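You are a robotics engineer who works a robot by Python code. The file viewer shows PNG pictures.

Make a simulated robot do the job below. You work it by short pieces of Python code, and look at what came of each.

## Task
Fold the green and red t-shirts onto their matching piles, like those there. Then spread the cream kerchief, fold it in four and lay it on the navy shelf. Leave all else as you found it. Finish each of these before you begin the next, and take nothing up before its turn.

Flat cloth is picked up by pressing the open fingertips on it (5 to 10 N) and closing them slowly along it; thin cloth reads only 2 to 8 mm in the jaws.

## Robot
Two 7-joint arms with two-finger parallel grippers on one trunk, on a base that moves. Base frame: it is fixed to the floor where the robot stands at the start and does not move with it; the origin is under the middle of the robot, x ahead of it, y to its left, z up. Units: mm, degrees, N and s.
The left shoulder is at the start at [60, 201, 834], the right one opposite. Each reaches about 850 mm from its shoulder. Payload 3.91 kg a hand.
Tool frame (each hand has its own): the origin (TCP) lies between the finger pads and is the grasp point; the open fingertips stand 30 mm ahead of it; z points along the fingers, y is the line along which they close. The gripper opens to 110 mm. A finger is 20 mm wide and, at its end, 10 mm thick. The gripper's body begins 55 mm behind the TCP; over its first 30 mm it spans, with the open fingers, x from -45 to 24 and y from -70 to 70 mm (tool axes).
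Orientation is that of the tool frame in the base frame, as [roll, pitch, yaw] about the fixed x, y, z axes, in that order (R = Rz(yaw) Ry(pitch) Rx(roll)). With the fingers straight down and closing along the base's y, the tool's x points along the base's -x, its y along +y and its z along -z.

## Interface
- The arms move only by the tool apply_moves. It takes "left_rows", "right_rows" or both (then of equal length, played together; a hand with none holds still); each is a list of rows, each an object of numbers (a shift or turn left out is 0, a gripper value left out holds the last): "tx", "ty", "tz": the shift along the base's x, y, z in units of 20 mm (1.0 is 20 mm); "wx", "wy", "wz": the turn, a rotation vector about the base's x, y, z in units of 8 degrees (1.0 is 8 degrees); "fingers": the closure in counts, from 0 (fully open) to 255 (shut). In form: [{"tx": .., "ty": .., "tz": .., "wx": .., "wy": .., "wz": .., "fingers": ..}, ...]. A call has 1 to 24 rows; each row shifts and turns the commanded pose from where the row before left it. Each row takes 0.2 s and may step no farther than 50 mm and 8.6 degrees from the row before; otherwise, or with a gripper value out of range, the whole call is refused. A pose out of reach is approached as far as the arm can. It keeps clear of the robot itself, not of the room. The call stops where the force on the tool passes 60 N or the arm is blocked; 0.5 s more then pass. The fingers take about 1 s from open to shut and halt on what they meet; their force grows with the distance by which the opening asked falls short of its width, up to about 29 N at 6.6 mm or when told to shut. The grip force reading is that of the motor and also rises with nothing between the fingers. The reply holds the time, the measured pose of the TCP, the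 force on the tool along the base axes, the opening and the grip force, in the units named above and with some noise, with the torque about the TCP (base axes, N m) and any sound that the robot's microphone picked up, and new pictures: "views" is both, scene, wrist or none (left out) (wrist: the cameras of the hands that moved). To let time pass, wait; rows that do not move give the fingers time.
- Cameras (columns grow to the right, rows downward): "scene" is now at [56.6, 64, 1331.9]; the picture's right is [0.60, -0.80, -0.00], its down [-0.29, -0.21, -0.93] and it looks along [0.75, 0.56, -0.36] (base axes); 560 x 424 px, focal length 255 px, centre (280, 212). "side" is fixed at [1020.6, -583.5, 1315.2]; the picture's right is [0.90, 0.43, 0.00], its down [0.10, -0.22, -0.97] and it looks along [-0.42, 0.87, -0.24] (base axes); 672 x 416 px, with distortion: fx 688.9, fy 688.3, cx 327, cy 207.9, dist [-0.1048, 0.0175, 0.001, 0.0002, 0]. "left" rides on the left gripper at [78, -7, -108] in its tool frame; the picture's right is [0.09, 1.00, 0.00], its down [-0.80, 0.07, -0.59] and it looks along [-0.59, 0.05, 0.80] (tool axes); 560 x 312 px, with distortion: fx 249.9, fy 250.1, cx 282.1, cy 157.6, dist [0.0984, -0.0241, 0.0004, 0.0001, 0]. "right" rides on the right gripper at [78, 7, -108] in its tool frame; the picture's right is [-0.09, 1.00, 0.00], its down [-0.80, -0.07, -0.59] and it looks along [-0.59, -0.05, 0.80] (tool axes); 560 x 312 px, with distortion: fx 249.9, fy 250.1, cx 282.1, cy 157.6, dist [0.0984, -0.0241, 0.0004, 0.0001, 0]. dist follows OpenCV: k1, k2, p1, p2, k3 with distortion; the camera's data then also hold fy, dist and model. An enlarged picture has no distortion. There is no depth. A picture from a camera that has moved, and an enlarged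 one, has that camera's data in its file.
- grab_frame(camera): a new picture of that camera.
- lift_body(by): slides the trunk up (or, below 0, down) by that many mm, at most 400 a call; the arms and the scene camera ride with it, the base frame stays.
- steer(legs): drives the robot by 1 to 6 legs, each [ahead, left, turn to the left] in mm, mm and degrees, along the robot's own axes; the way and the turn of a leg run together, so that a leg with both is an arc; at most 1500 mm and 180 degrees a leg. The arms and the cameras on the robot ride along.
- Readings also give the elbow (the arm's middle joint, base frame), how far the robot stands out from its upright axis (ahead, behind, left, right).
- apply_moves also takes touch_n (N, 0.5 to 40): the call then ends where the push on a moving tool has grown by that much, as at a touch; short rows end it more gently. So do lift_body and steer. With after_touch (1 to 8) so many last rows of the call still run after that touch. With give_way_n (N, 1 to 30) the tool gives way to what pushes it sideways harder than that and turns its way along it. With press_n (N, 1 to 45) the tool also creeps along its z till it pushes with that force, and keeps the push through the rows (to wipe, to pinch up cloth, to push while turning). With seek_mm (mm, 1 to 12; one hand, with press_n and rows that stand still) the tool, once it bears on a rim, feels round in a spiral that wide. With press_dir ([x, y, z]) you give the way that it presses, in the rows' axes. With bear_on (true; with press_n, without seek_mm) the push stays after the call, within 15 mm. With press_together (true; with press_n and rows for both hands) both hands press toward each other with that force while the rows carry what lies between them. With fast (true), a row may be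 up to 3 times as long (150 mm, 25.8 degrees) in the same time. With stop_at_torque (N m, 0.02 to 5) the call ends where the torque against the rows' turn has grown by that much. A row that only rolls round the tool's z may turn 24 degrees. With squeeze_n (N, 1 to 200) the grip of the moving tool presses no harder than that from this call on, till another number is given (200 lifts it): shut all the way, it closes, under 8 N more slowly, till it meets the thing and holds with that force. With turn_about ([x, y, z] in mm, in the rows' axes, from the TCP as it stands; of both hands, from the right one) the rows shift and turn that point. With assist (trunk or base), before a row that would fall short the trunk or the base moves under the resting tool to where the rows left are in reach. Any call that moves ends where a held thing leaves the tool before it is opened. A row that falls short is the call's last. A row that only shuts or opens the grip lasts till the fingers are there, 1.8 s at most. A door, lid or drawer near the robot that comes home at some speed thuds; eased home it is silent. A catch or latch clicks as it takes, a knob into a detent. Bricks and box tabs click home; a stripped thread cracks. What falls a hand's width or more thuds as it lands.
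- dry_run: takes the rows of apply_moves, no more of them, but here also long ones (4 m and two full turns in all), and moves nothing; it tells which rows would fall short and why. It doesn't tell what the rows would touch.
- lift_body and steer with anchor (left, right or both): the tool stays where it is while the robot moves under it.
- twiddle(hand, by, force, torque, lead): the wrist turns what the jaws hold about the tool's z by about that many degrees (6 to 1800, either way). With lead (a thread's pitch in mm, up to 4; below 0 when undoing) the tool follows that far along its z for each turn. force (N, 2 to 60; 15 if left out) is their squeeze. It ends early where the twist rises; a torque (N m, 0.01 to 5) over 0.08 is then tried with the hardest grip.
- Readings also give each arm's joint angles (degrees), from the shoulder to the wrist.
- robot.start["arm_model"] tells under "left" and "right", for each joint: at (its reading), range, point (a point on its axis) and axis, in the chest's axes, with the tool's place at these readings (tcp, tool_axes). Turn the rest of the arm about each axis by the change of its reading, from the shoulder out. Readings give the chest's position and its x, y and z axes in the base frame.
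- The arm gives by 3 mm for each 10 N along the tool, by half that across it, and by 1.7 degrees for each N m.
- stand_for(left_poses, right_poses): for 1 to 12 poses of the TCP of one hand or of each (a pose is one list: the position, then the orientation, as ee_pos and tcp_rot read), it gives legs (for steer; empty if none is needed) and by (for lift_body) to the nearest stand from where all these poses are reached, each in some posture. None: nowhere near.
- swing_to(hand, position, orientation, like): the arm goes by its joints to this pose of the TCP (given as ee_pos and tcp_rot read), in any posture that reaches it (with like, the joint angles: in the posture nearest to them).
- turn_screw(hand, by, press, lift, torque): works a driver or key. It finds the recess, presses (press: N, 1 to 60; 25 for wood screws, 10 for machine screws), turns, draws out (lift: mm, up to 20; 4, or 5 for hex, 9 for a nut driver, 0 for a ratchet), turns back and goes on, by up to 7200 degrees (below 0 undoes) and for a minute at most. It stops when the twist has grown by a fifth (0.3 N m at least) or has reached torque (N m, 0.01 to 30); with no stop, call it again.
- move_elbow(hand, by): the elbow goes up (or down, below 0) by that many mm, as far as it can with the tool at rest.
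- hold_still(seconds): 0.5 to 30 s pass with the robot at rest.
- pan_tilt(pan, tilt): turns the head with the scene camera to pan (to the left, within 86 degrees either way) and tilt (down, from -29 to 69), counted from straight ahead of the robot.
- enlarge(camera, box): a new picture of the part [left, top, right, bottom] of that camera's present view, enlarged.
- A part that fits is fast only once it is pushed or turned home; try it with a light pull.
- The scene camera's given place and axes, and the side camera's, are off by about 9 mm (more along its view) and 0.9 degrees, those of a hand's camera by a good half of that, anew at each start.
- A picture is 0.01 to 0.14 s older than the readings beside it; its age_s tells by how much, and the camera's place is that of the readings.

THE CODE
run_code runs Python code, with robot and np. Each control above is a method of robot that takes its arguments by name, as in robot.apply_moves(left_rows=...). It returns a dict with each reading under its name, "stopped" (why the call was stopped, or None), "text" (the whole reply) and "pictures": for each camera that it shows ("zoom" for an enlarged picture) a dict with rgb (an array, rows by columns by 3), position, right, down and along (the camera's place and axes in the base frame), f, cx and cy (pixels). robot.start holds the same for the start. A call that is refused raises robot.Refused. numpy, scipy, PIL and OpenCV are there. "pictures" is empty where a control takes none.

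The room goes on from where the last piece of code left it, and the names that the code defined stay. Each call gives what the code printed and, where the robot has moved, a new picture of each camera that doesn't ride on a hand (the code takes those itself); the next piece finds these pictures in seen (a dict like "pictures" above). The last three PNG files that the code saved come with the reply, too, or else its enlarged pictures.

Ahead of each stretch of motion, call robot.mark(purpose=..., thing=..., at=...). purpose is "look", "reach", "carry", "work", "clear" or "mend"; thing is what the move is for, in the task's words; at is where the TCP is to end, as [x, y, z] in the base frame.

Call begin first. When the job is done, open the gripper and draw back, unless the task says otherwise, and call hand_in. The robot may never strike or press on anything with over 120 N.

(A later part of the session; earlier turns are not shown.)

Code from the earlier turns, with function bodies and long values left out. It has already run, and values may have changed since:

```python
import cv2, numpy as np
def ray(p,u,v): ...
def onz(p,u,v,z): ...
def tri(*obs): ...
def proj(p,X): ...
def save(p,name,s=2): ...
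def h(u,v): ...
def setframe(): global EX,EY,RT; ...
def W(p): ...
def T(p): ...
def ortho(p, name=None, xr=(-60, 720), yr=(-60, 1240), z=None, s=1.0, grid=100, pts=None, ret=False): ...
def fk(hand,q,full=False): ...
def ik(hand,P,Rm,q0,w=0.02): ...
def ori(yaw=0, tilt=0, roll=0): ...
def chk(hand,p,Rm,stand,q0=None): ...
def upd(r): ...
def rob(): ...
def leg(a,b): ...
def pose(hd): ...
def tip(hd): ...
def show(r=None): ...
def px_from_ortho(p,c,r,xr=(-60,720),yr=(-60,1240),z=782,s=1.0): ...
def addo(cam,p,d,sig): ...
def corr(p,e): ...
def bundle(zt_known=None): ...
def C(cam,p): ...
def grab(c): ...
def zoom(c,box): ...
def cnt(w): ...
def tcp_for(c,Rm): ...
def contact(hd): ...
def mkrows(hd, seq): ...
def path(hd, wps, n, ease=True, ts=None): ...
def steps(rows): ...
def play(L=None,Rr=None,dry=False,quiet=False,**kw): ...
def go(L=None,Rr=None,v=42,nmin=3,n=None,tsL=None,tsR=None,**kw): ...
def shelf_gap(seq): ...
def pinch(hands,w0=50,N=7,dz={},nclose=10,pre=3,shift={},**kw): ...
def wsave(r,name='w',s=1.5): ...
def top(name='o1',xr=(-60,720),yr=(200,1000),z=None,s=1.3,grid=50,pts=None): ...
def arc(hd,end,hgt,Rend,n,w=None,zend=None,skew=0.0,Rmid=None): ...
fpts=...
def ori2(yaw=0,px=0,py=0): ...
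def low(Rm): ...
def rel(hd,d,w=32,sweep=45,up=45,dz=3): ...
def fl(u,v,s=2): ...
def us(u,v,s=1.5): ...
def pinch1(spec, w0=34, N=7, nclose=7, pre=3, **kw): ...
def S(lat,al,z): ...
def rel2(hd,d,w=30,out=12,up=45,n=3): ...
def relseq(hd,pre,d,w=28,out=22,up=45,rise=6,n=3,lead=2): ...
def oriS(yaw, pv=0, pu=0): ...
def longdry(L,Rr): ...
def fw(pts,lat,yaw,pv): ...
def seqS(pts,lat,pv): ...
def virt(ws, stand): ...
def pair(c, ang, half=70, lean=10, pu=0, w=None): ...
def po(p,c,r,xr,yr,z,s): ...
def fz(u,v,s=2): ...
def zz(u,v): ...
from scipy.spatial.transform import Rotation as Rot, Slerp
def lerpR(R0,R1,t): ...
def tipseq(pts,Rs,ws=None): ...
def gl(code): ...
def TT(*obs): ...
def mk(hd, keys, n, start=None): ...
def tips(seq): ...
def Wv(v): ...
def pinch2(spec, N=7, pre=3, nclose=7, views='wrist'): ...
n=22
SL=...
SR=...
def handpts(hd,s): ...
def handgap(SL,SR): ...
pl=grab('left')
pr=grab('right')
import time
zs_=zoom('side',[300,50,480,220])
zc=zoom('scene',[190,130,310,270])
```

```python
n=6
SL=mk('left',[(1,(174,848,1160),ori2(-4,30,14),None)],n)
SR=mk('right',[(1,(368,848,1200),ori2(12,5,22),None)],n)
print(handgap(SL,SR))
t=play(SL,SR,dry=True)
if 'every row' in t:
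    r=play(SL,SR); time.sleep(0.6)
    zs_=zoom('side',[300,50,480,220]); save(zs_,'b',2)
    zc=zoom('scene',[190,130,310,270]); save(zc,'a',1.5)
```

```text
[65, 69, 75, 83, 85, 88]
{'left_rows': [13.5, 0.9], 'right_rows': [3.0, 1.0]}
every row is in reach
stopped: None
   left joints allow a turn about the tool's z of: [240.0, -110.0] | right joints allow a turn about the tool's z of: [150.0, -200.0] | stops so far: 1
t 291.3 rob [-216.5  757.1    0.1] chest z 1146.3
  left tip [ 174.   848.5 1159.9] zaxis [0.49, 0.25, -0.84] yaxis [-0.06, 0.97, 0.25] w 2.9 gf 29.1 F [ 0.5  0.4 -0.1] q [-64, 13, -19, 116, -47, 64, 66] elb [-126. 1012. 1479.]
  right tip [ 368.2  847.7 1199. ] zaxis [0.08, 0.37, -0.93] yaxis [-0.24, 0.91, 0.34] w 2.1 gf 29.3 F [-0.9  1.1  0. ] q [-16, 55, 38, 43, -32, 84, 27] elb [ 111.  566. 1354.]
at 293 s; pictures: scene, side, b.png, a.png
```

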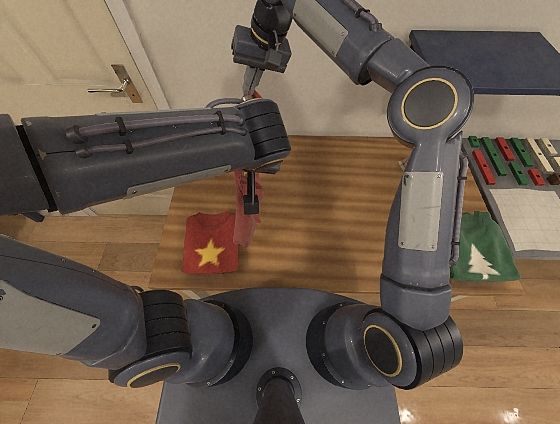

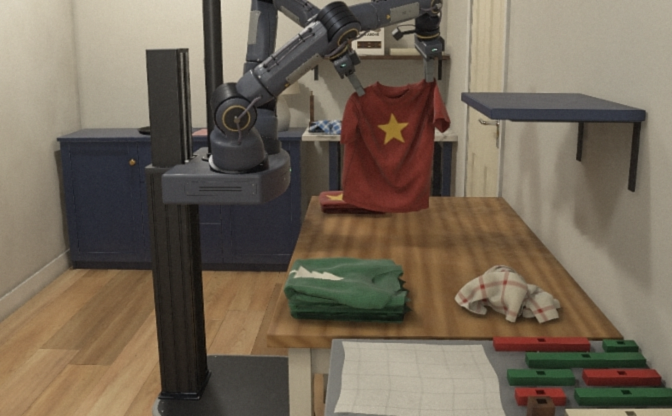

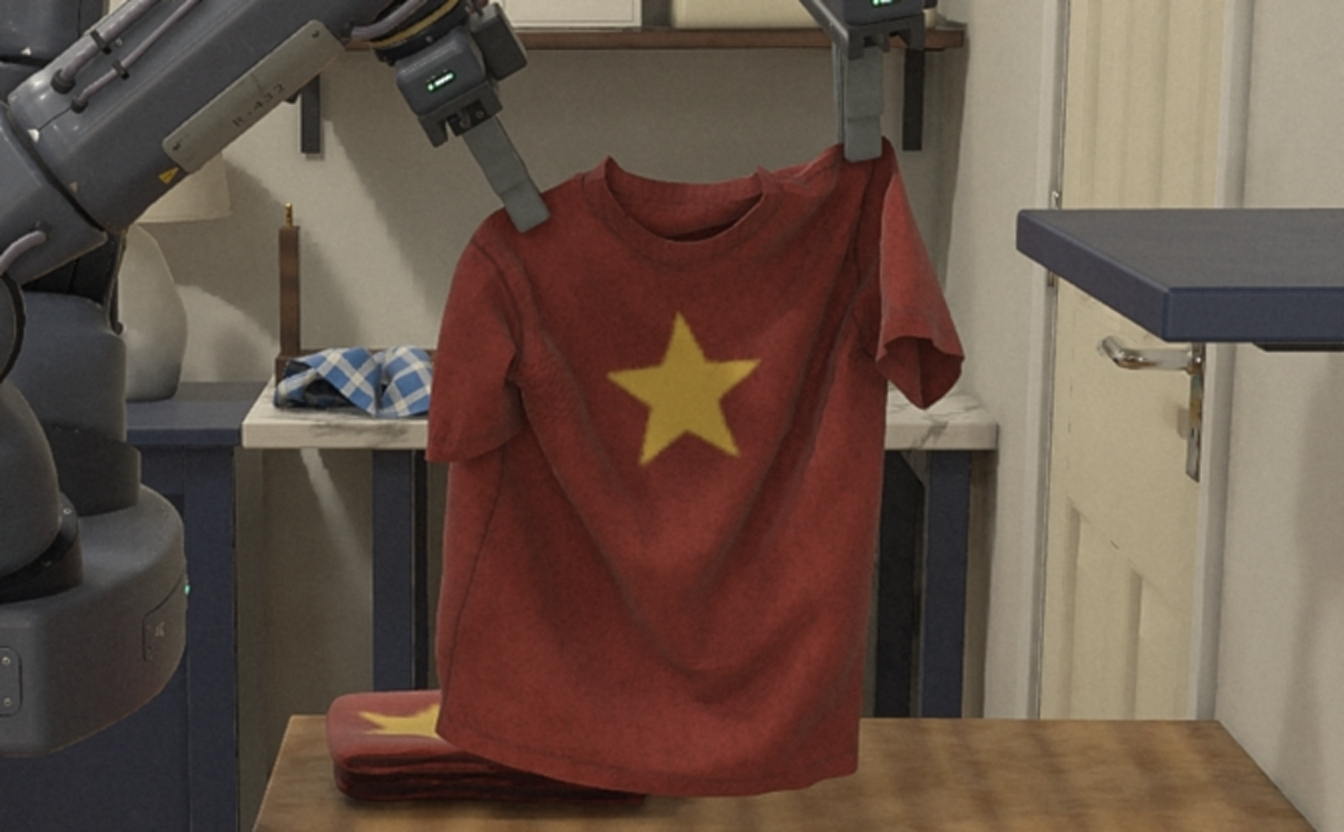

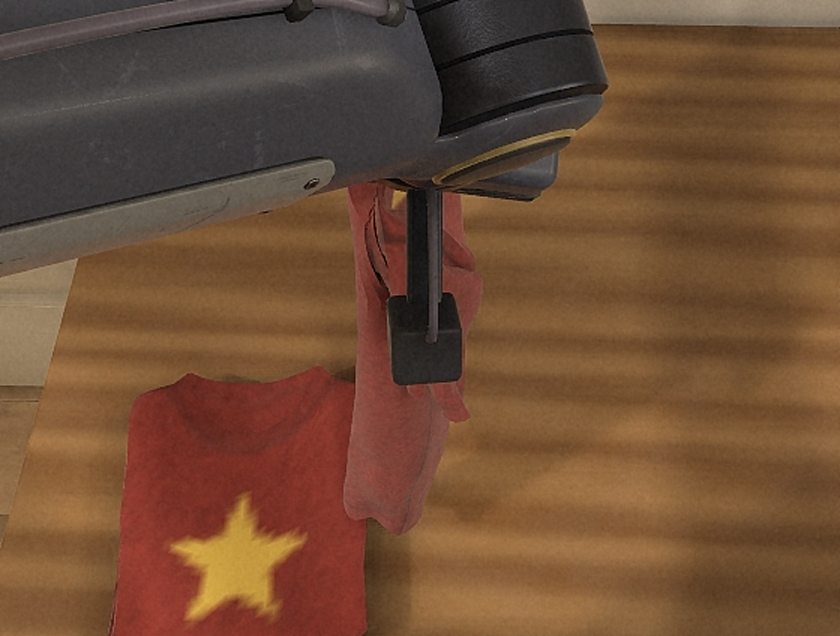

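```python
n=9
SL=mk('left',[(1,(178,842,1155),ori2(-62,18,14),None)],n)
SR=mk('right',[(1,(368,842,1190),ori2(72,10,20),None)],n)
print(handgap(SL,SR))
t=play(SL,SR,dry=True)
if 'every row' in t:
    r=play(SL,SR); time.sleep(0.6)
    zs_=zoom('side',[300,50,480,220]); save(zs_,'b',2)
    pl=grab('left'); pr=grab('right')
    save(np.vstack([pl['rgb'][::-1,::-1],pr['rgb'][::-1,::-1]]),'c',1.6)
    zc=zoom('scene',[190,130,310,270]); save(zc,'a',1.5)
```

```text
[85, 85, 86, 90, 78, 67, 59, 53, 49]
{'left_rows': [1.8, 6.9], 'right_rows': [1.8, 6.8]}
every row is in reach
stopped: None
   left joints allow a turn about the tool's z of: [170.0, -210.0] | right joints allow a turn about the tool's z of: [220.0, -150.0] | stops so far: 1
t 295.0 rob [-216.5  757.1    0.1] chest z 1146.1
  left tip [ 177.6  841.8 1155.3] zaxis [0.29, 0.24, -0.93] yaxis [0.81, 0.46, 0.37] w 2.9 gf 28.9 F [ 0.2  0.3 -0.1] q [-53, 17, -12, 106, -36, 70, -6] elb [ -98.  998. 1477.]
  right tip [ 366.9  842.6 1190. ] zaxis [0.16, 0.34, -0.93] yaxis [-0.96, 0.29, -0.05] w 2.1 gf 29.2 F [-1.   1.2 -0.4] q [-11, 54, 47, 52, -43, 80, -28] elb [ 112.  542. 1352.]
at 296 s; pictures: scene, side, b.png, c.png, a.png
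```

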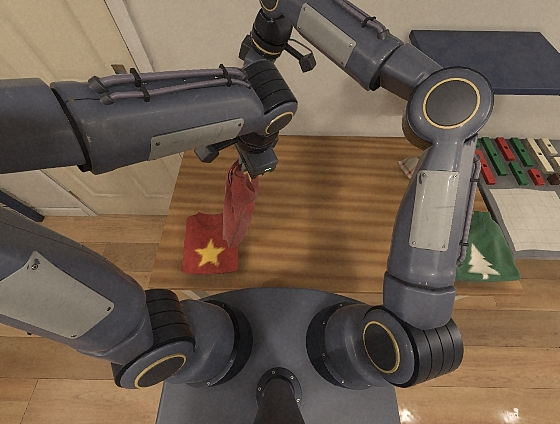

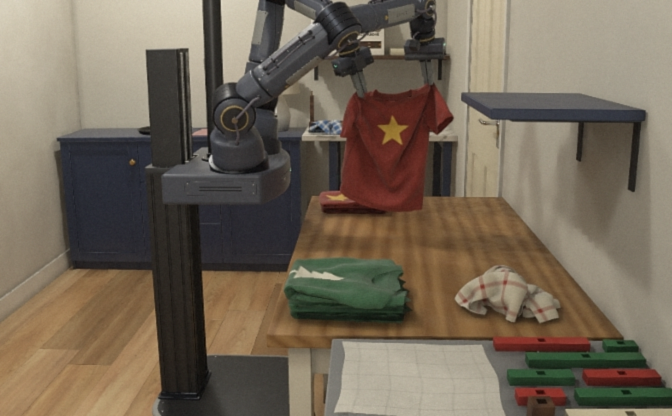

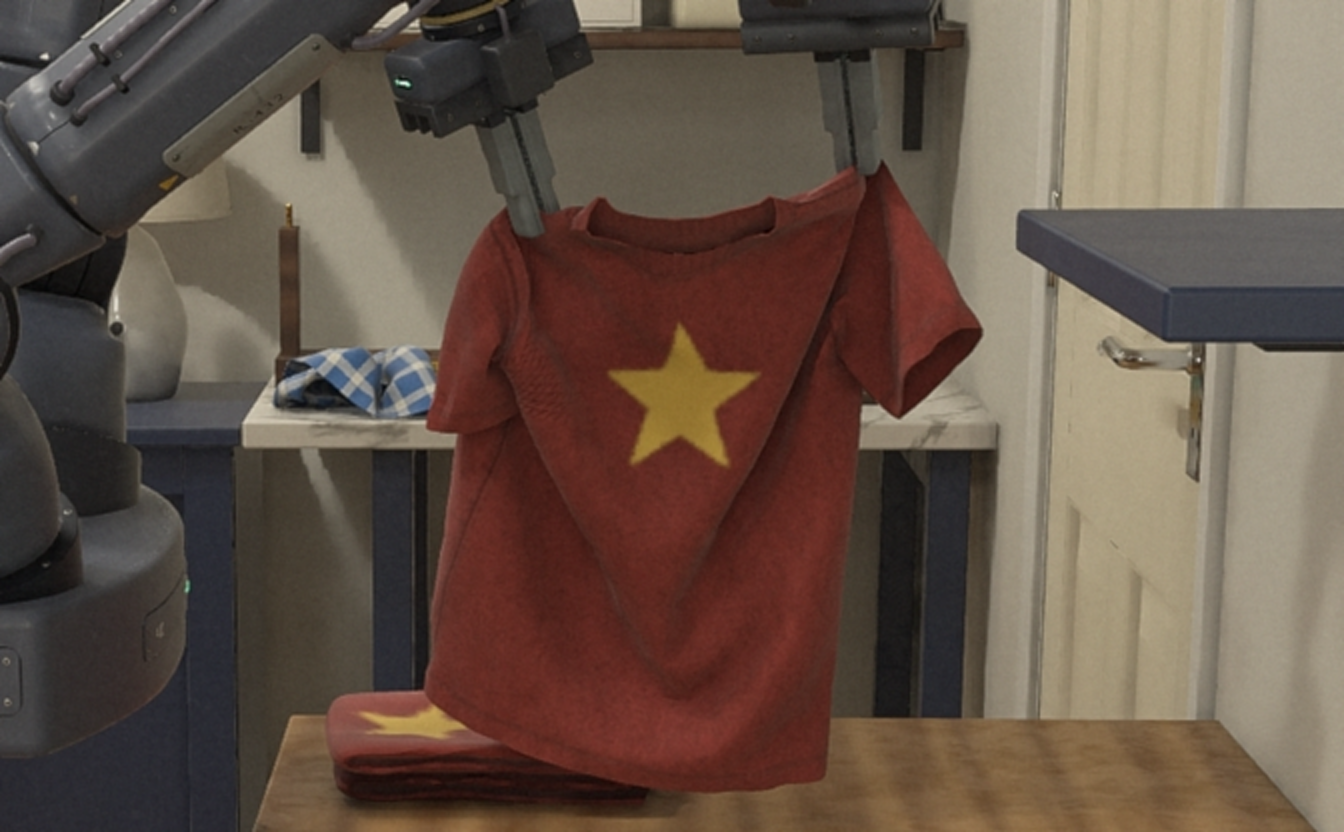

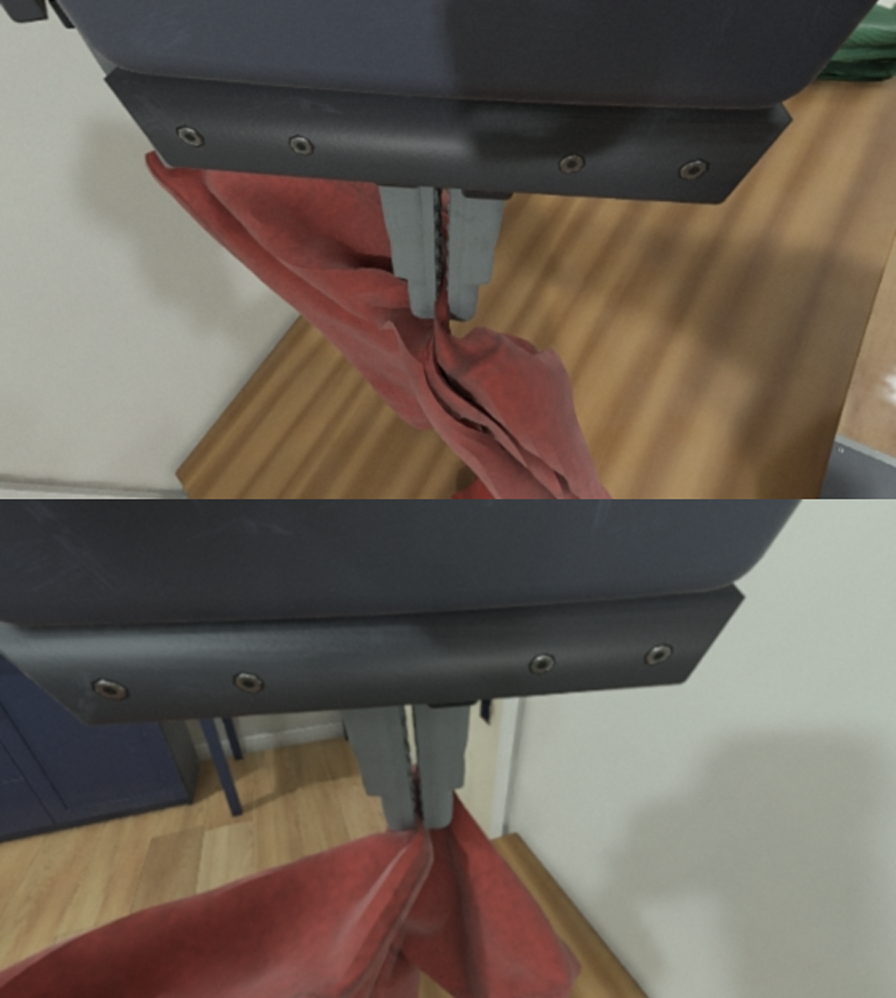

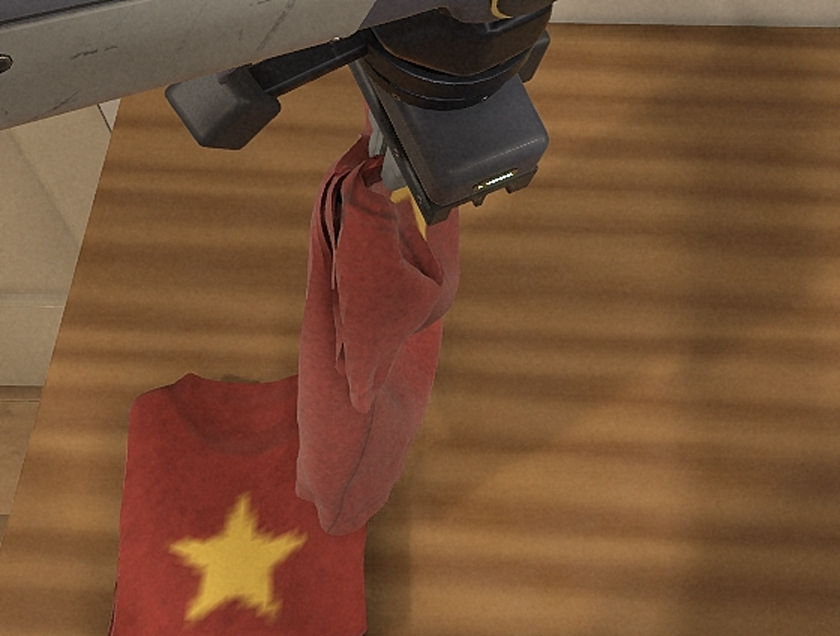

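```python
n=21
SL=mk('left',[(0.1,(177,836,1128),ori2(-52,19,14),None),(0.22,(176,795,1085),ori2(-38,21,14),None),(0.55,(177,650,948),ori2(-22,18,14),None),(0.87,(182,510,820),ori2(-15,14,14),None),(1,(184,484,797),ori2(-15,12,14),None)],n)
SR=mk('right',[(0.1,(368,836,1170),ori2(68,10,20),None),(0.22,(369,795,1132),ori2(62,10,21),None),(0.55,(371,650,993),ori2(55,10,23),None),(0.87,(375,485,840),ori2(42,6,25),None),(1,(377,442,797),ori2(36,4,25),None)],n)
print(handgap(SL,SR)); print(np.linalg.norm(tips(SL)-tips(SR),axis=1).round()); print(shelf_gap(SR))
t=play(SL,SR,dry=True)
if 'every row' in t:
    robot.mark(purpose='work',thing='red t-shirt',at=W(np.array([377,432,825.])).tolist())
    r=play(SL,SR); time.sleep(0.4)
    zs_=zoom('side',[310,180,470,280]); save(zs_,'b',2)
    pl=grab('left'); pr=grab('right')
    save(np.vstack([pl['rgb'][::-1,::-1],pr['rgb'][::-1,::-1]]),'a',1.6)
    top('c',xr=(20,500),yr=(380,900),z=785,s=2)
```

```text
[50, 54, 59, 66, 70, 72, 74, 73, 73, 72, 72, 73, 73, 74, 75, 77, 79, 80, 82, 84, 84]
[194. 195. 197. 198. 199. 199. 200. 200. 200. 200. 199. 199. 199. 198.
 197. 197. 196. 196. 196. 197. 198.]
39
{'left_rows': [32.0, 5.8], 'right_rows': [36.2, 2.6]}
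every row is in reach
stopped: None
   left joints allow a turn about the tool's z of: [230.0, -120.0] | right joints allow a turn about the tool's z of: [250.0, -130.0] | stops so far: 1
t 301.5 rob [-216.5  757.1    0.1] chest z 1146.7
  left tip [184.4 483.7 796.3] zaxis [0.2, 0.25, -0.95] yaxis [0.2, 0.94, 0.29] w 2.9 gf 28.3 F [0.2 0.  0.1] q [-60, 103, -6, 34, -22, 69, 57] elb [   9.  669. 1173.]
  right tip [378.6 441.1 797.4] zaxis [0.07, 0.42, -0.91] yaxis [-0.61, 0.74, 0.3] w 2.1 gf 28.9 F [-0.8  1.2  0.6] q [42, 74, 38, 56, -36, 59, -47] elb [  87.  324. 1161.]
at 301 s; pictures: scene, side, b.png, a.png, c.png
```

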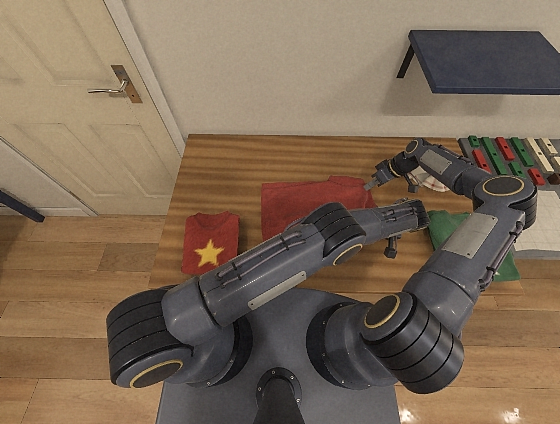

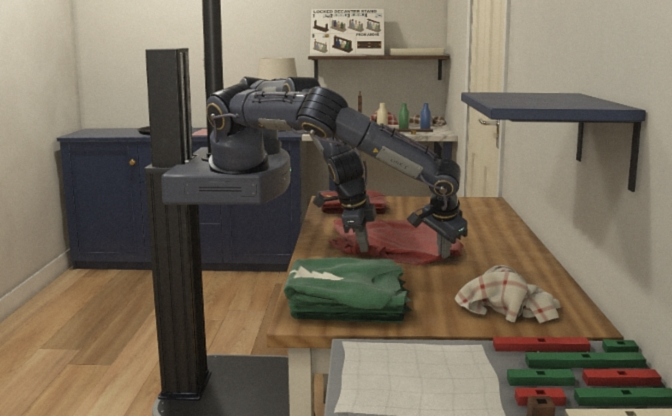

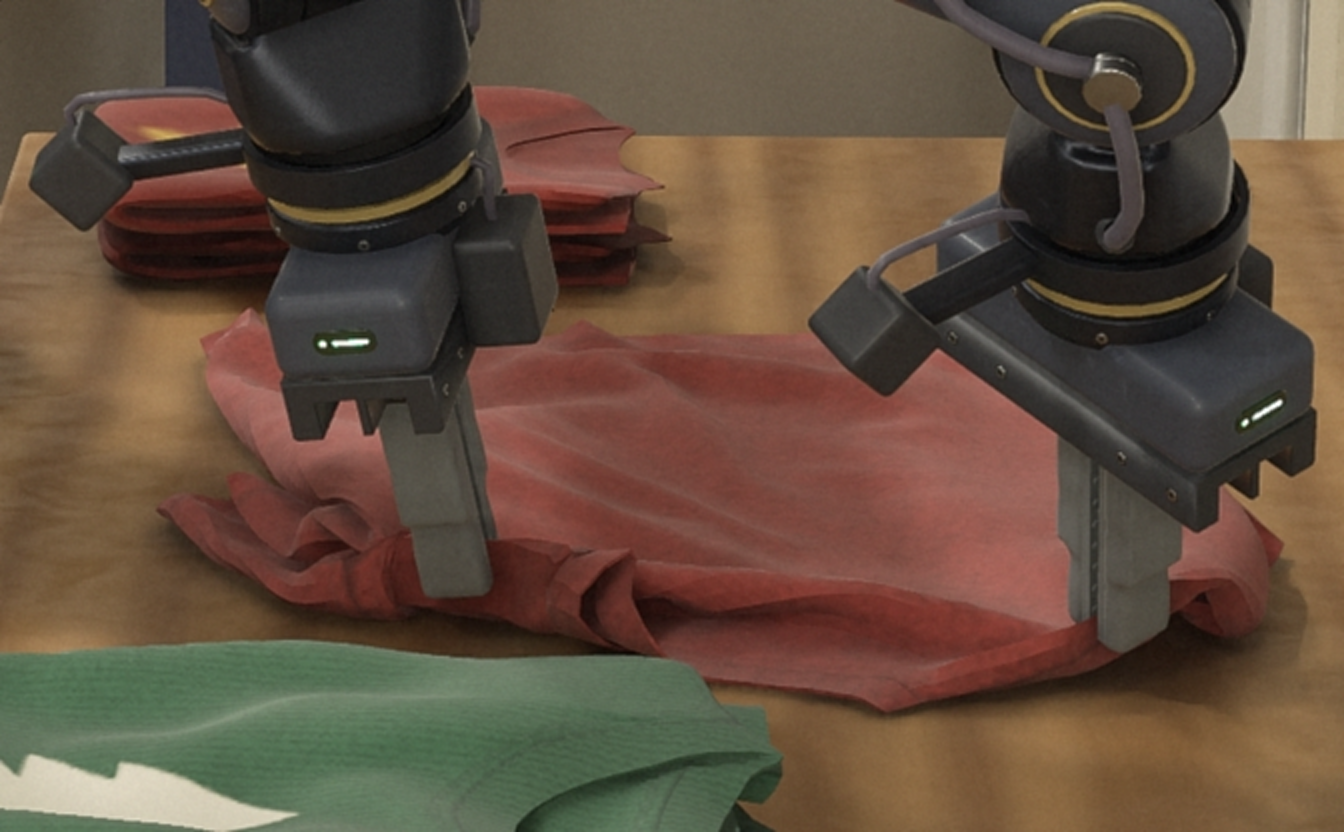

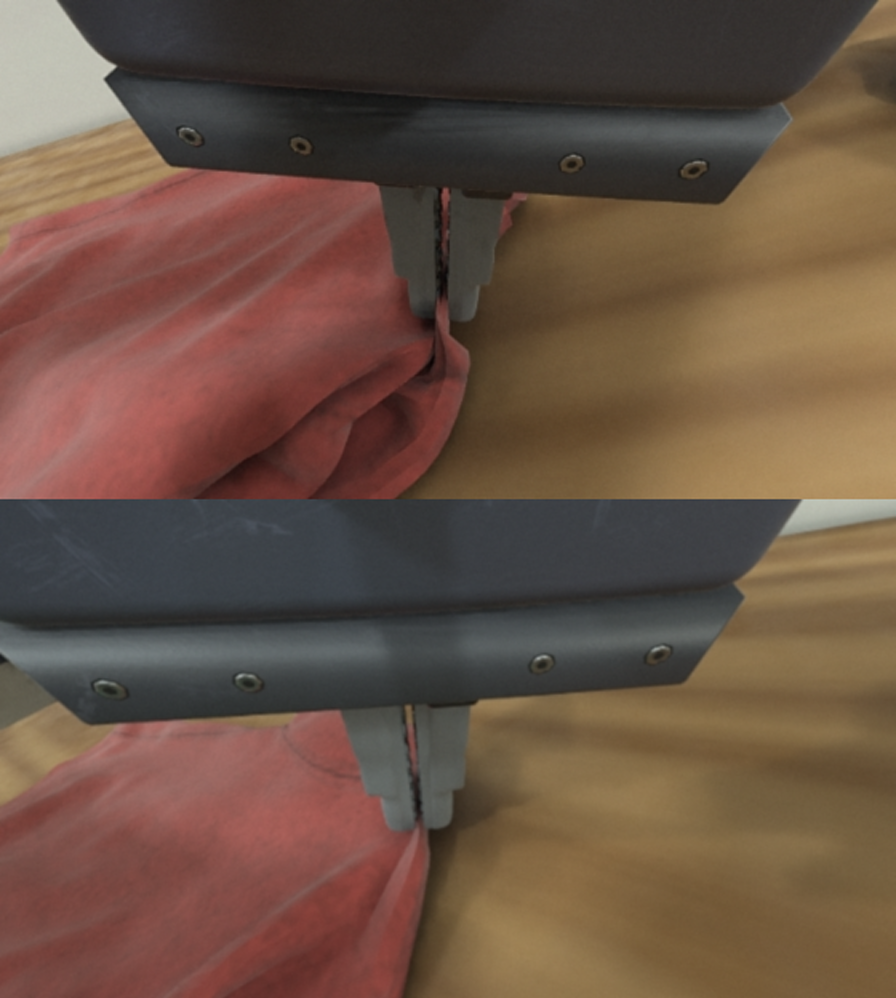

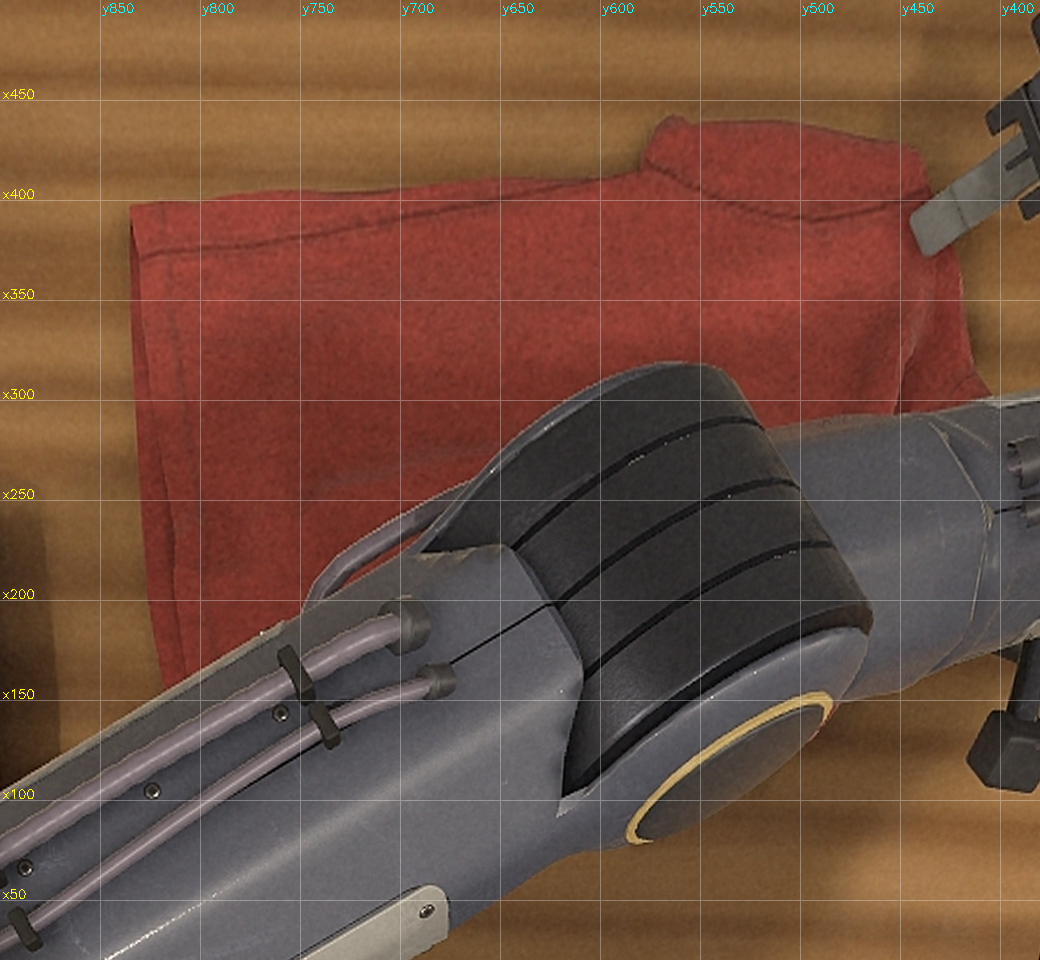

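```python
tl=tip('left'); Rl=pose('left')[1]; tr=tip('right'); Rr0=pose('right')[1]
n=17
SL=mk('left',[(1/n,tl,Rl,14),(3/n,tl+[0,-4,1],Rl,26),(5/n,tl+[-2,-20,14],Rl,28),(7.5/n,tl+[-5,-15,62],ori2(-18,12,8),30),(13/n,(200,700,915),ori2(-55,8,0),30),(1,(210,800,905),ori2(-75,5,-3),30)],n)
SR=mk('right',[(1/n,tr,Rr0,14),(3/n,tr+[0,-4,1],Rr0,26),(5/n,tr+[3,-18,12],Rr0,28),(8/n,tr+[10,-12,60],ori2(48,4,18),30),(1,(415,500,880),ori2(85,3,2),30)],n)
print(shelf_gap(SR))
t=play(SL,SR,dry=True)
if 'every row' in t:
    robot.mark(purpose='clear',thing='red t-shirt',at=W(np.array([415,500,910.])).tolist())
    r=play(SL,SR); time.sleep(0.3)
    zs_=zoom('side',[310,180,470,280]); save(zs_,'b',2)
    pl=grab('left'); pr=grab('right')
    save(np.vstack([pl['rgb'][::-1,::-1],pr['rgb'][::-1,::-1]]),'a',1.6)
    top('c',xr=(20,500),yr=(380,900),z=785,s=2)
```

```text
12
{'left_rows': [57.2, 7.0], 'right_rows': [21.1, 4.6]}
every row is in reach
Traceback (most recent call last):
  File "code102", line 9, in <module>
    r=play(SL,SR); time.sleep(0.3)
  File "code11", line 42, in play
    r=upd(robot.apply_moves(**a,**kw))
          ~~~~~~~~~~~~~~~~~^^^^^^^^^^
Refused: row 10 steps farther than a row can; nothing moved
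at 301 s; pictures: scene, side
```

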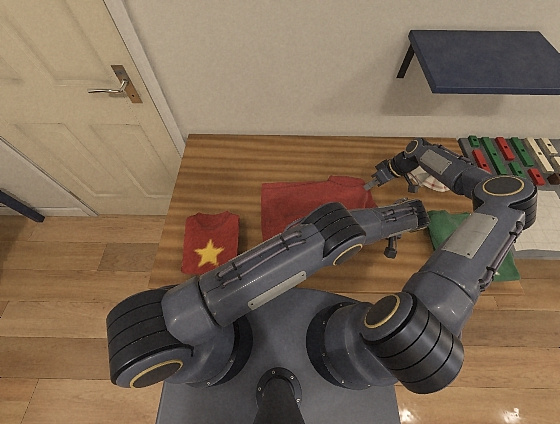

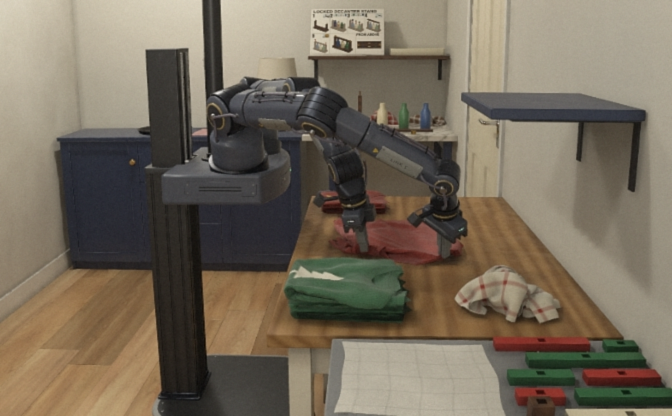

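```python
def stepmax(hd,seq):
    p,Rm=pose(hd); a=b=0
    for s in seq:
        a=max(a,np.linalg.norm(s[0]-p)); b=max(b,np.degrees(Rot.from_matrix(s[1]@Rm.T).magnitude())); p,Rm=s[0],s[1]
    return a,b
def run(SL,SR,purpose,thing,do=True,mingap=25,**kw):
    ok=True
    for hd,s in(('left',SL),('right',SR)):
        if s:
            a,b=stepmax(hd,s); g=shelf_gap(s); print(hd,'step',round(a),round(b,1),'shelf',g,'end',tips(s)[-1].round())
            ok&=a<49.5 and b<8.55 and g>=mingap
    cur=lambda hd:[(pose(hd)[0],pose(hd)[1],None)]
    A=SL or cur('left')*len(SR); B=SR or cur('right')*len(SL)
    print('hand gap',min(handgap(A,B)))
    t=play(SL,SR,dry=True,quiet=True)
    ok&='every row' in t
    if not ok or not do: print('NOT RUN',ok); return None
    s=(SR if kw.pop('at','right')=='right' and SR else SL)
    robot.mark(purpose=purpose,thing=thing,at=W(s[-1][0]).tolist())
    return play(SL,SR,**kw)
def looks(xr=(20,500),yr=(380,900),box=(310,180,470,280),z=785):
    global pl,pr,zs_
    zs_=zoom('side',list(box)); save(zs_,'b',2)
    pl=grab('left'); pr=grab('right')
    save(np.vstack([pl['rgb'][::-1,::-1],pr['rgb'][::-1,::-1]]),'a',1.7)
    top('c',xr=xr,yr=yr,z=z,s=1000/(yr[1]-yr[0]))
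n=15
SL=mk('left',[(1/n,tl,Rl,14),(3/n,tl+[0,-4,1],Rl,26),(5/n,tl+[-2,-20,14],Rl,28),(7.5/n,tl+[-5,-15,62],ori2(-22,12,8),30),(1,(160,600,890),ori2(-70,5,-6),30)],n)
SR=mk('right',[(1/n,tr,Rr0,14),(3/n,tr+[0,-4,1],Rr0,26),(5/n,tr+[3,-16,12],Rr0,28),(8/n,tr+[6,0,48],ori2(46,8,12),30),(1,(410,505,850),ori2(85,6,0),30)],n)
r=run(SL,SR,'clear','red t-shirt')
if r: looks()
```

```text
left step 27 6.7 shelf 219 end [160. 600. 890.]
right step 18 5.8 shelf 42 end [410. 505. 850.]
hand gap 83
{'left_rows': [26.6, 6.7], 'right_rows': [18.1, 5.8]}
every row is in reach
stopped: None
   left joints allow a turn about the tool's z of: [200.0, -240.0] | right joints allow a turn about the tool's z of: [280.0, -110.0] | stops so far: 1
t 305.4 rob [-216.5  757.1    0.1] chest z 1145.8
  left tip [160.4 600.4 891. ] zaxis [0.09, -0.11, -0.99] yaxis [0.94, 0.33, 0.04] w 29.9 gf 0.1 F [ 0.  -0.2 -0.5] q [-41, 64, 7, 93, -36, 35, 5] elb [  71.  827. 1355.]
  right tip [409.5 505.1 850. ] zaxis [0.1, 0.0, -0.99] yaxis [-0.99, 0.09, -0.1] w 30.2 gf 0.1 F [-0.7 -0.3 -0.6] q [24, 66, 32, 66, -60, 57, -60] elb [ 129.  397. 1231.]
at 305 s; pictures: scene, side, b.png, a.png, c.png
```

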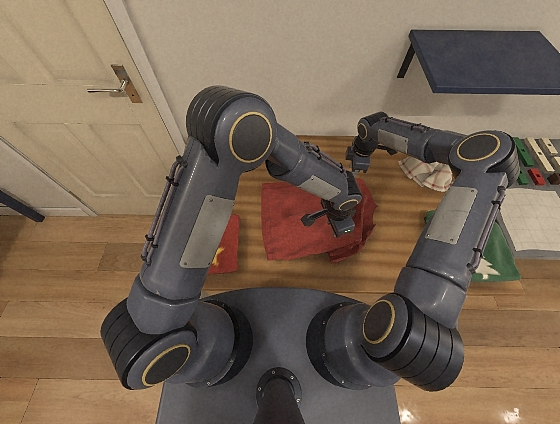

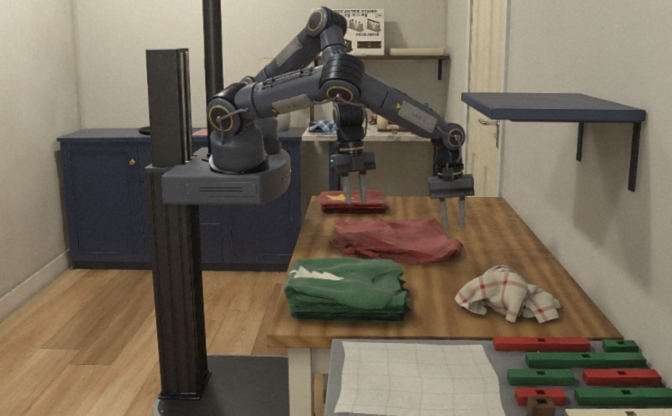

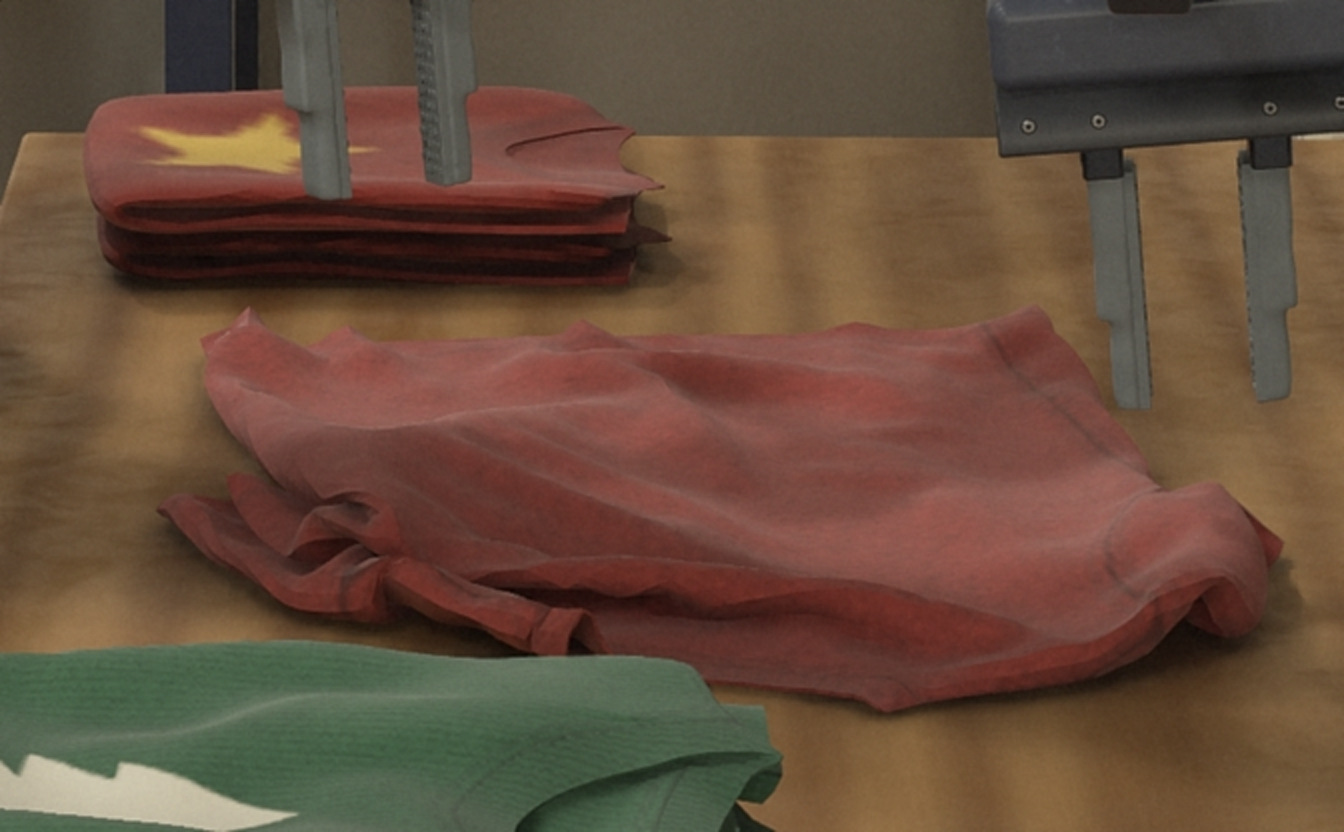

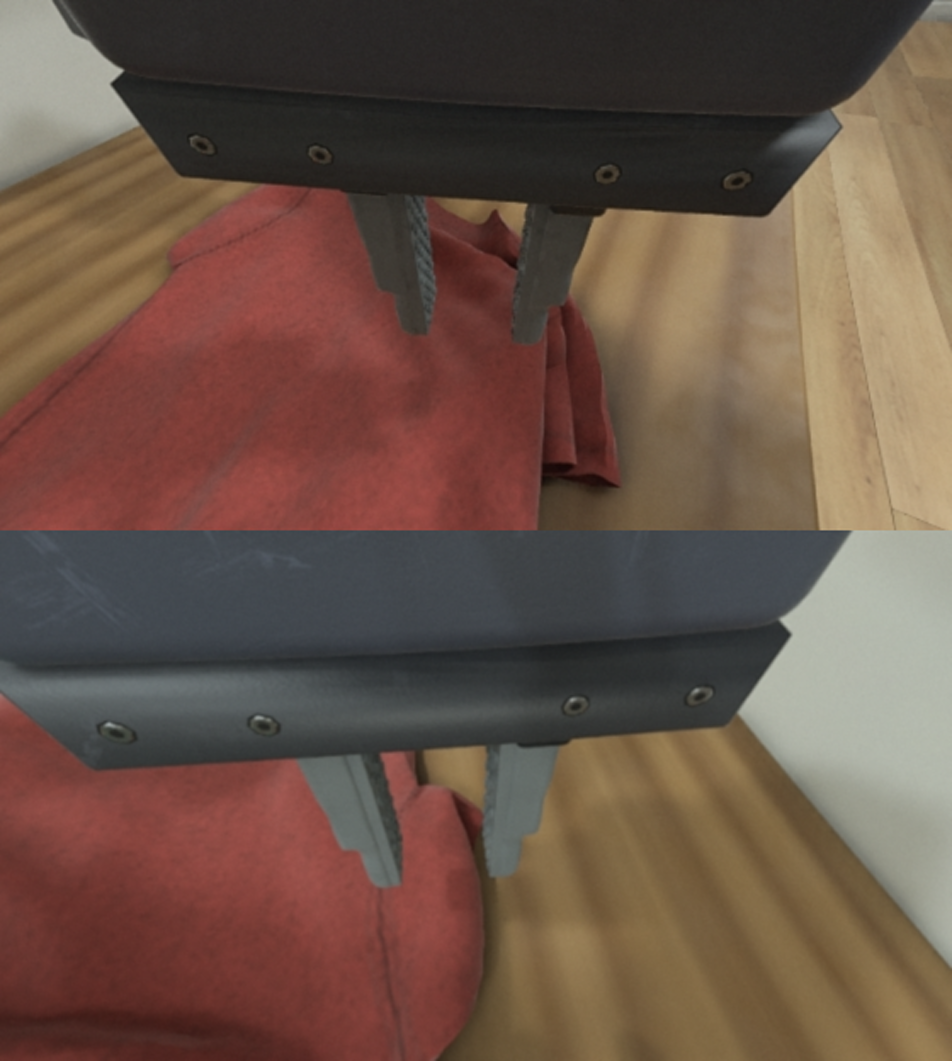

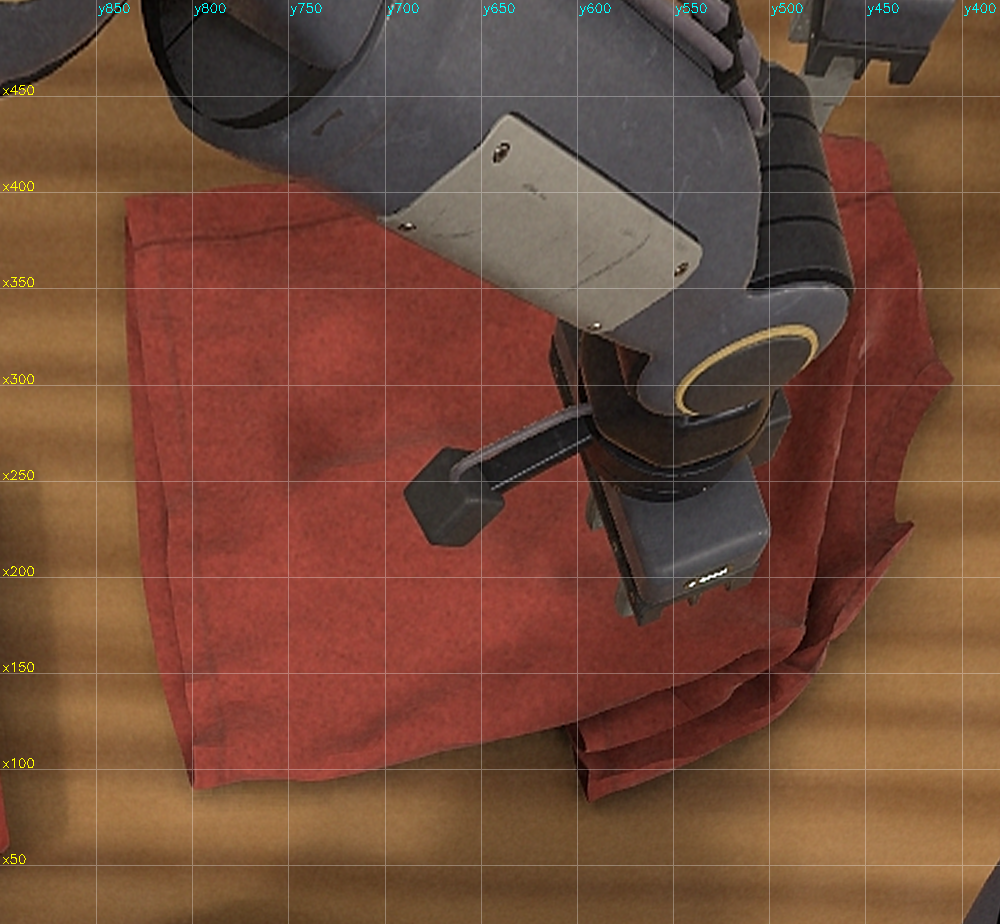

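```python
zr=zoom('right',[200,60,400,200]); save(zr['rgb'][::-1,::-1],'a',1.8)
z4=zoom('side',[425,225,475,265]); save(z4,'b',1.6)
ortho(pr,'c',xr=(340,500),yr=(440,640),z=790,s=4.5,grid=20,pts=fpts('right'))
```

```text
at 305 s; pictures: a.png, b.png, c.png
```

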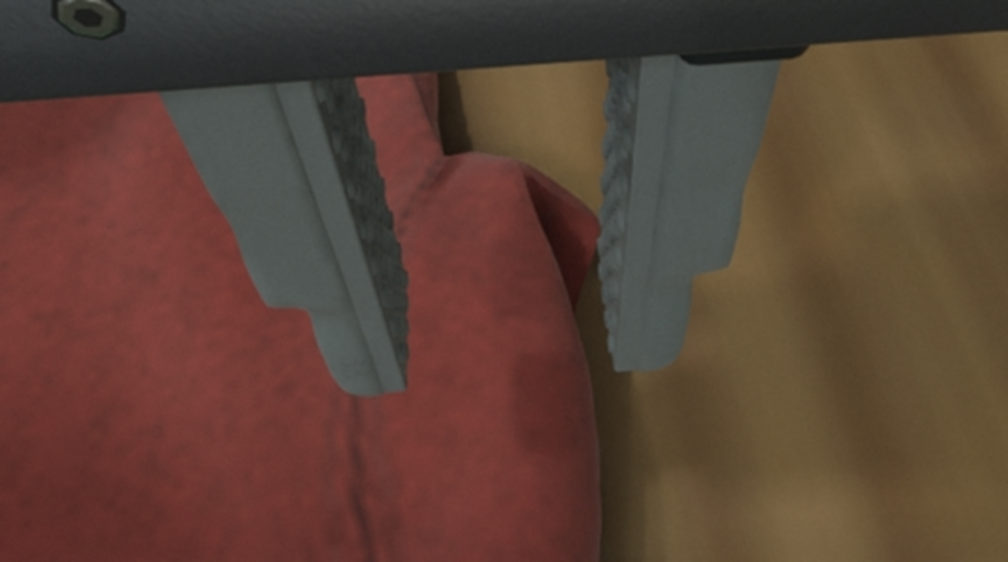

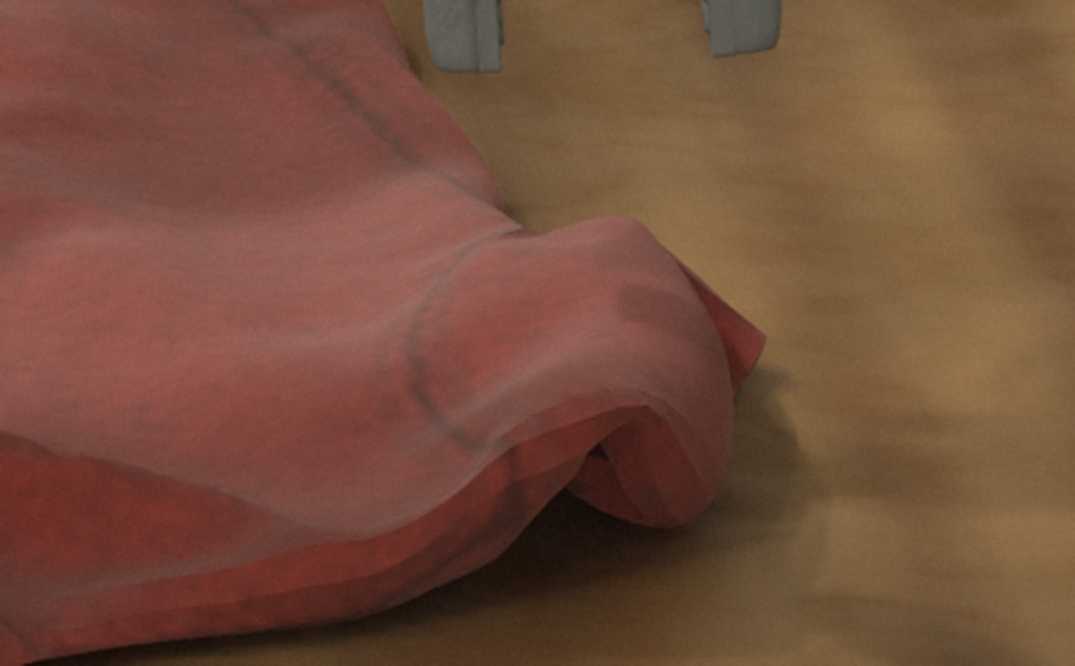

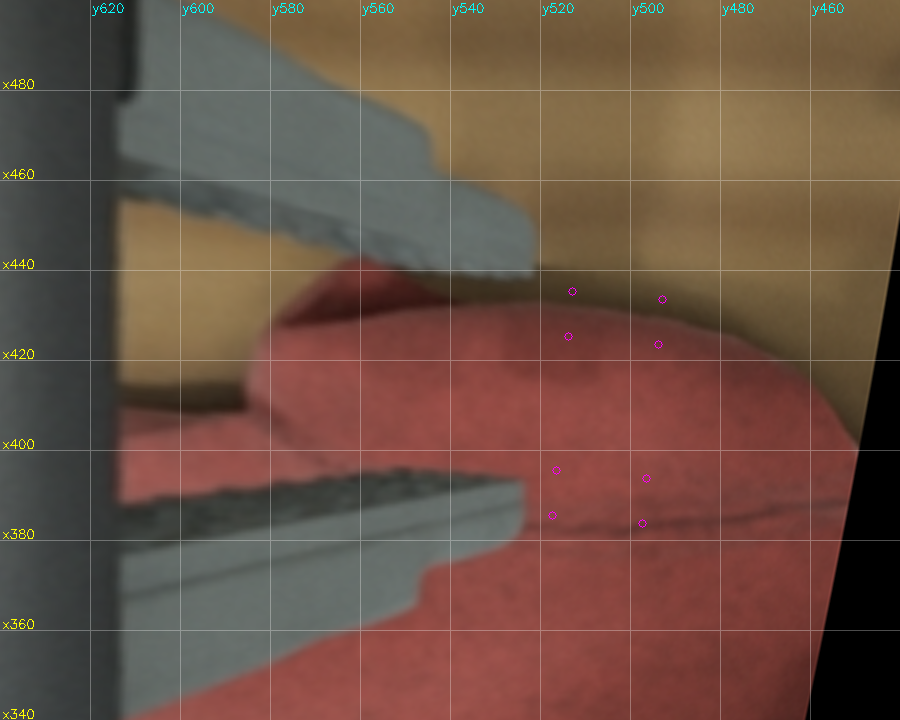

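```python
def ony(p,u,v,y):
    o=T(p['position']); d=T(np.array(p['position'])+ray(p,u,v))-o
    return (o+d*(y-o[1])/d[1]).round(1)
try:
    for nm,(u,v),y in [('seam',(495,460),438),('arch top',(645,400),445),('arch under',(640,408),443),('outer edge',(695,465),452),('outer sil',(732,440),490),('bottom',(675,527),458),('goes under',(565,490),485),('inner',(605,440),470),('corner',(765,335),558),('roll top',(625,217),575)]:
        print(nm,ony(z4,u/1.6,v/1.6,y))
except Exception as e:
    import traceback; traceback.print_exc(); print(ray(z4,100,100))
zc=zoom('scene',[335,160,395,215]); ortho(zc,'c',xr=(330,470),yr=(390,530),z=805,s=6,grid=20)
```

```text
seam [[ 9605125.7 -1599408.7 -7162589.3]
 [    1806.3      438.      2942.1]]
arch top [[ 8742248.4 -1606242.5 -7329794.9]
 [    1813.3      445.      2949.1]]
arch under [[ 8758836.5 -1604533.8 -7303904.1]
 [    1811.3      443.      2947.1]]
outer edge [[ 8514934.9 -1616882.6 -7234902.7]
 [    1820.3      452.      2956.1]]
outer sil [[ 8522053.4 -1653876.5 -7457823.6]
 [    1858.3      490.      2994.1]]
bottom [[ 8650791.1 -1625196.9 -7137738. ]
 [    1826.3      458.      2962.1]]
goes under [[ 9426904.1 -1648124.6 -7316250.5]
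 [    1853.3      485.      2989.1]]
inner [[ 9103023.1 -1631836.9 -7355180. ]
 [    1838.3      470.      2974.1]]
corner [[ 8698087.4 -1716648.5 -7996753. ]
 [    1926.3      558.      3062.1]]
roll top [[ 9558126.2 -1725251.1 -8340081.6]
 [    1943.3      575.      3079.1]]
at 305 s; pictures: c.png
```

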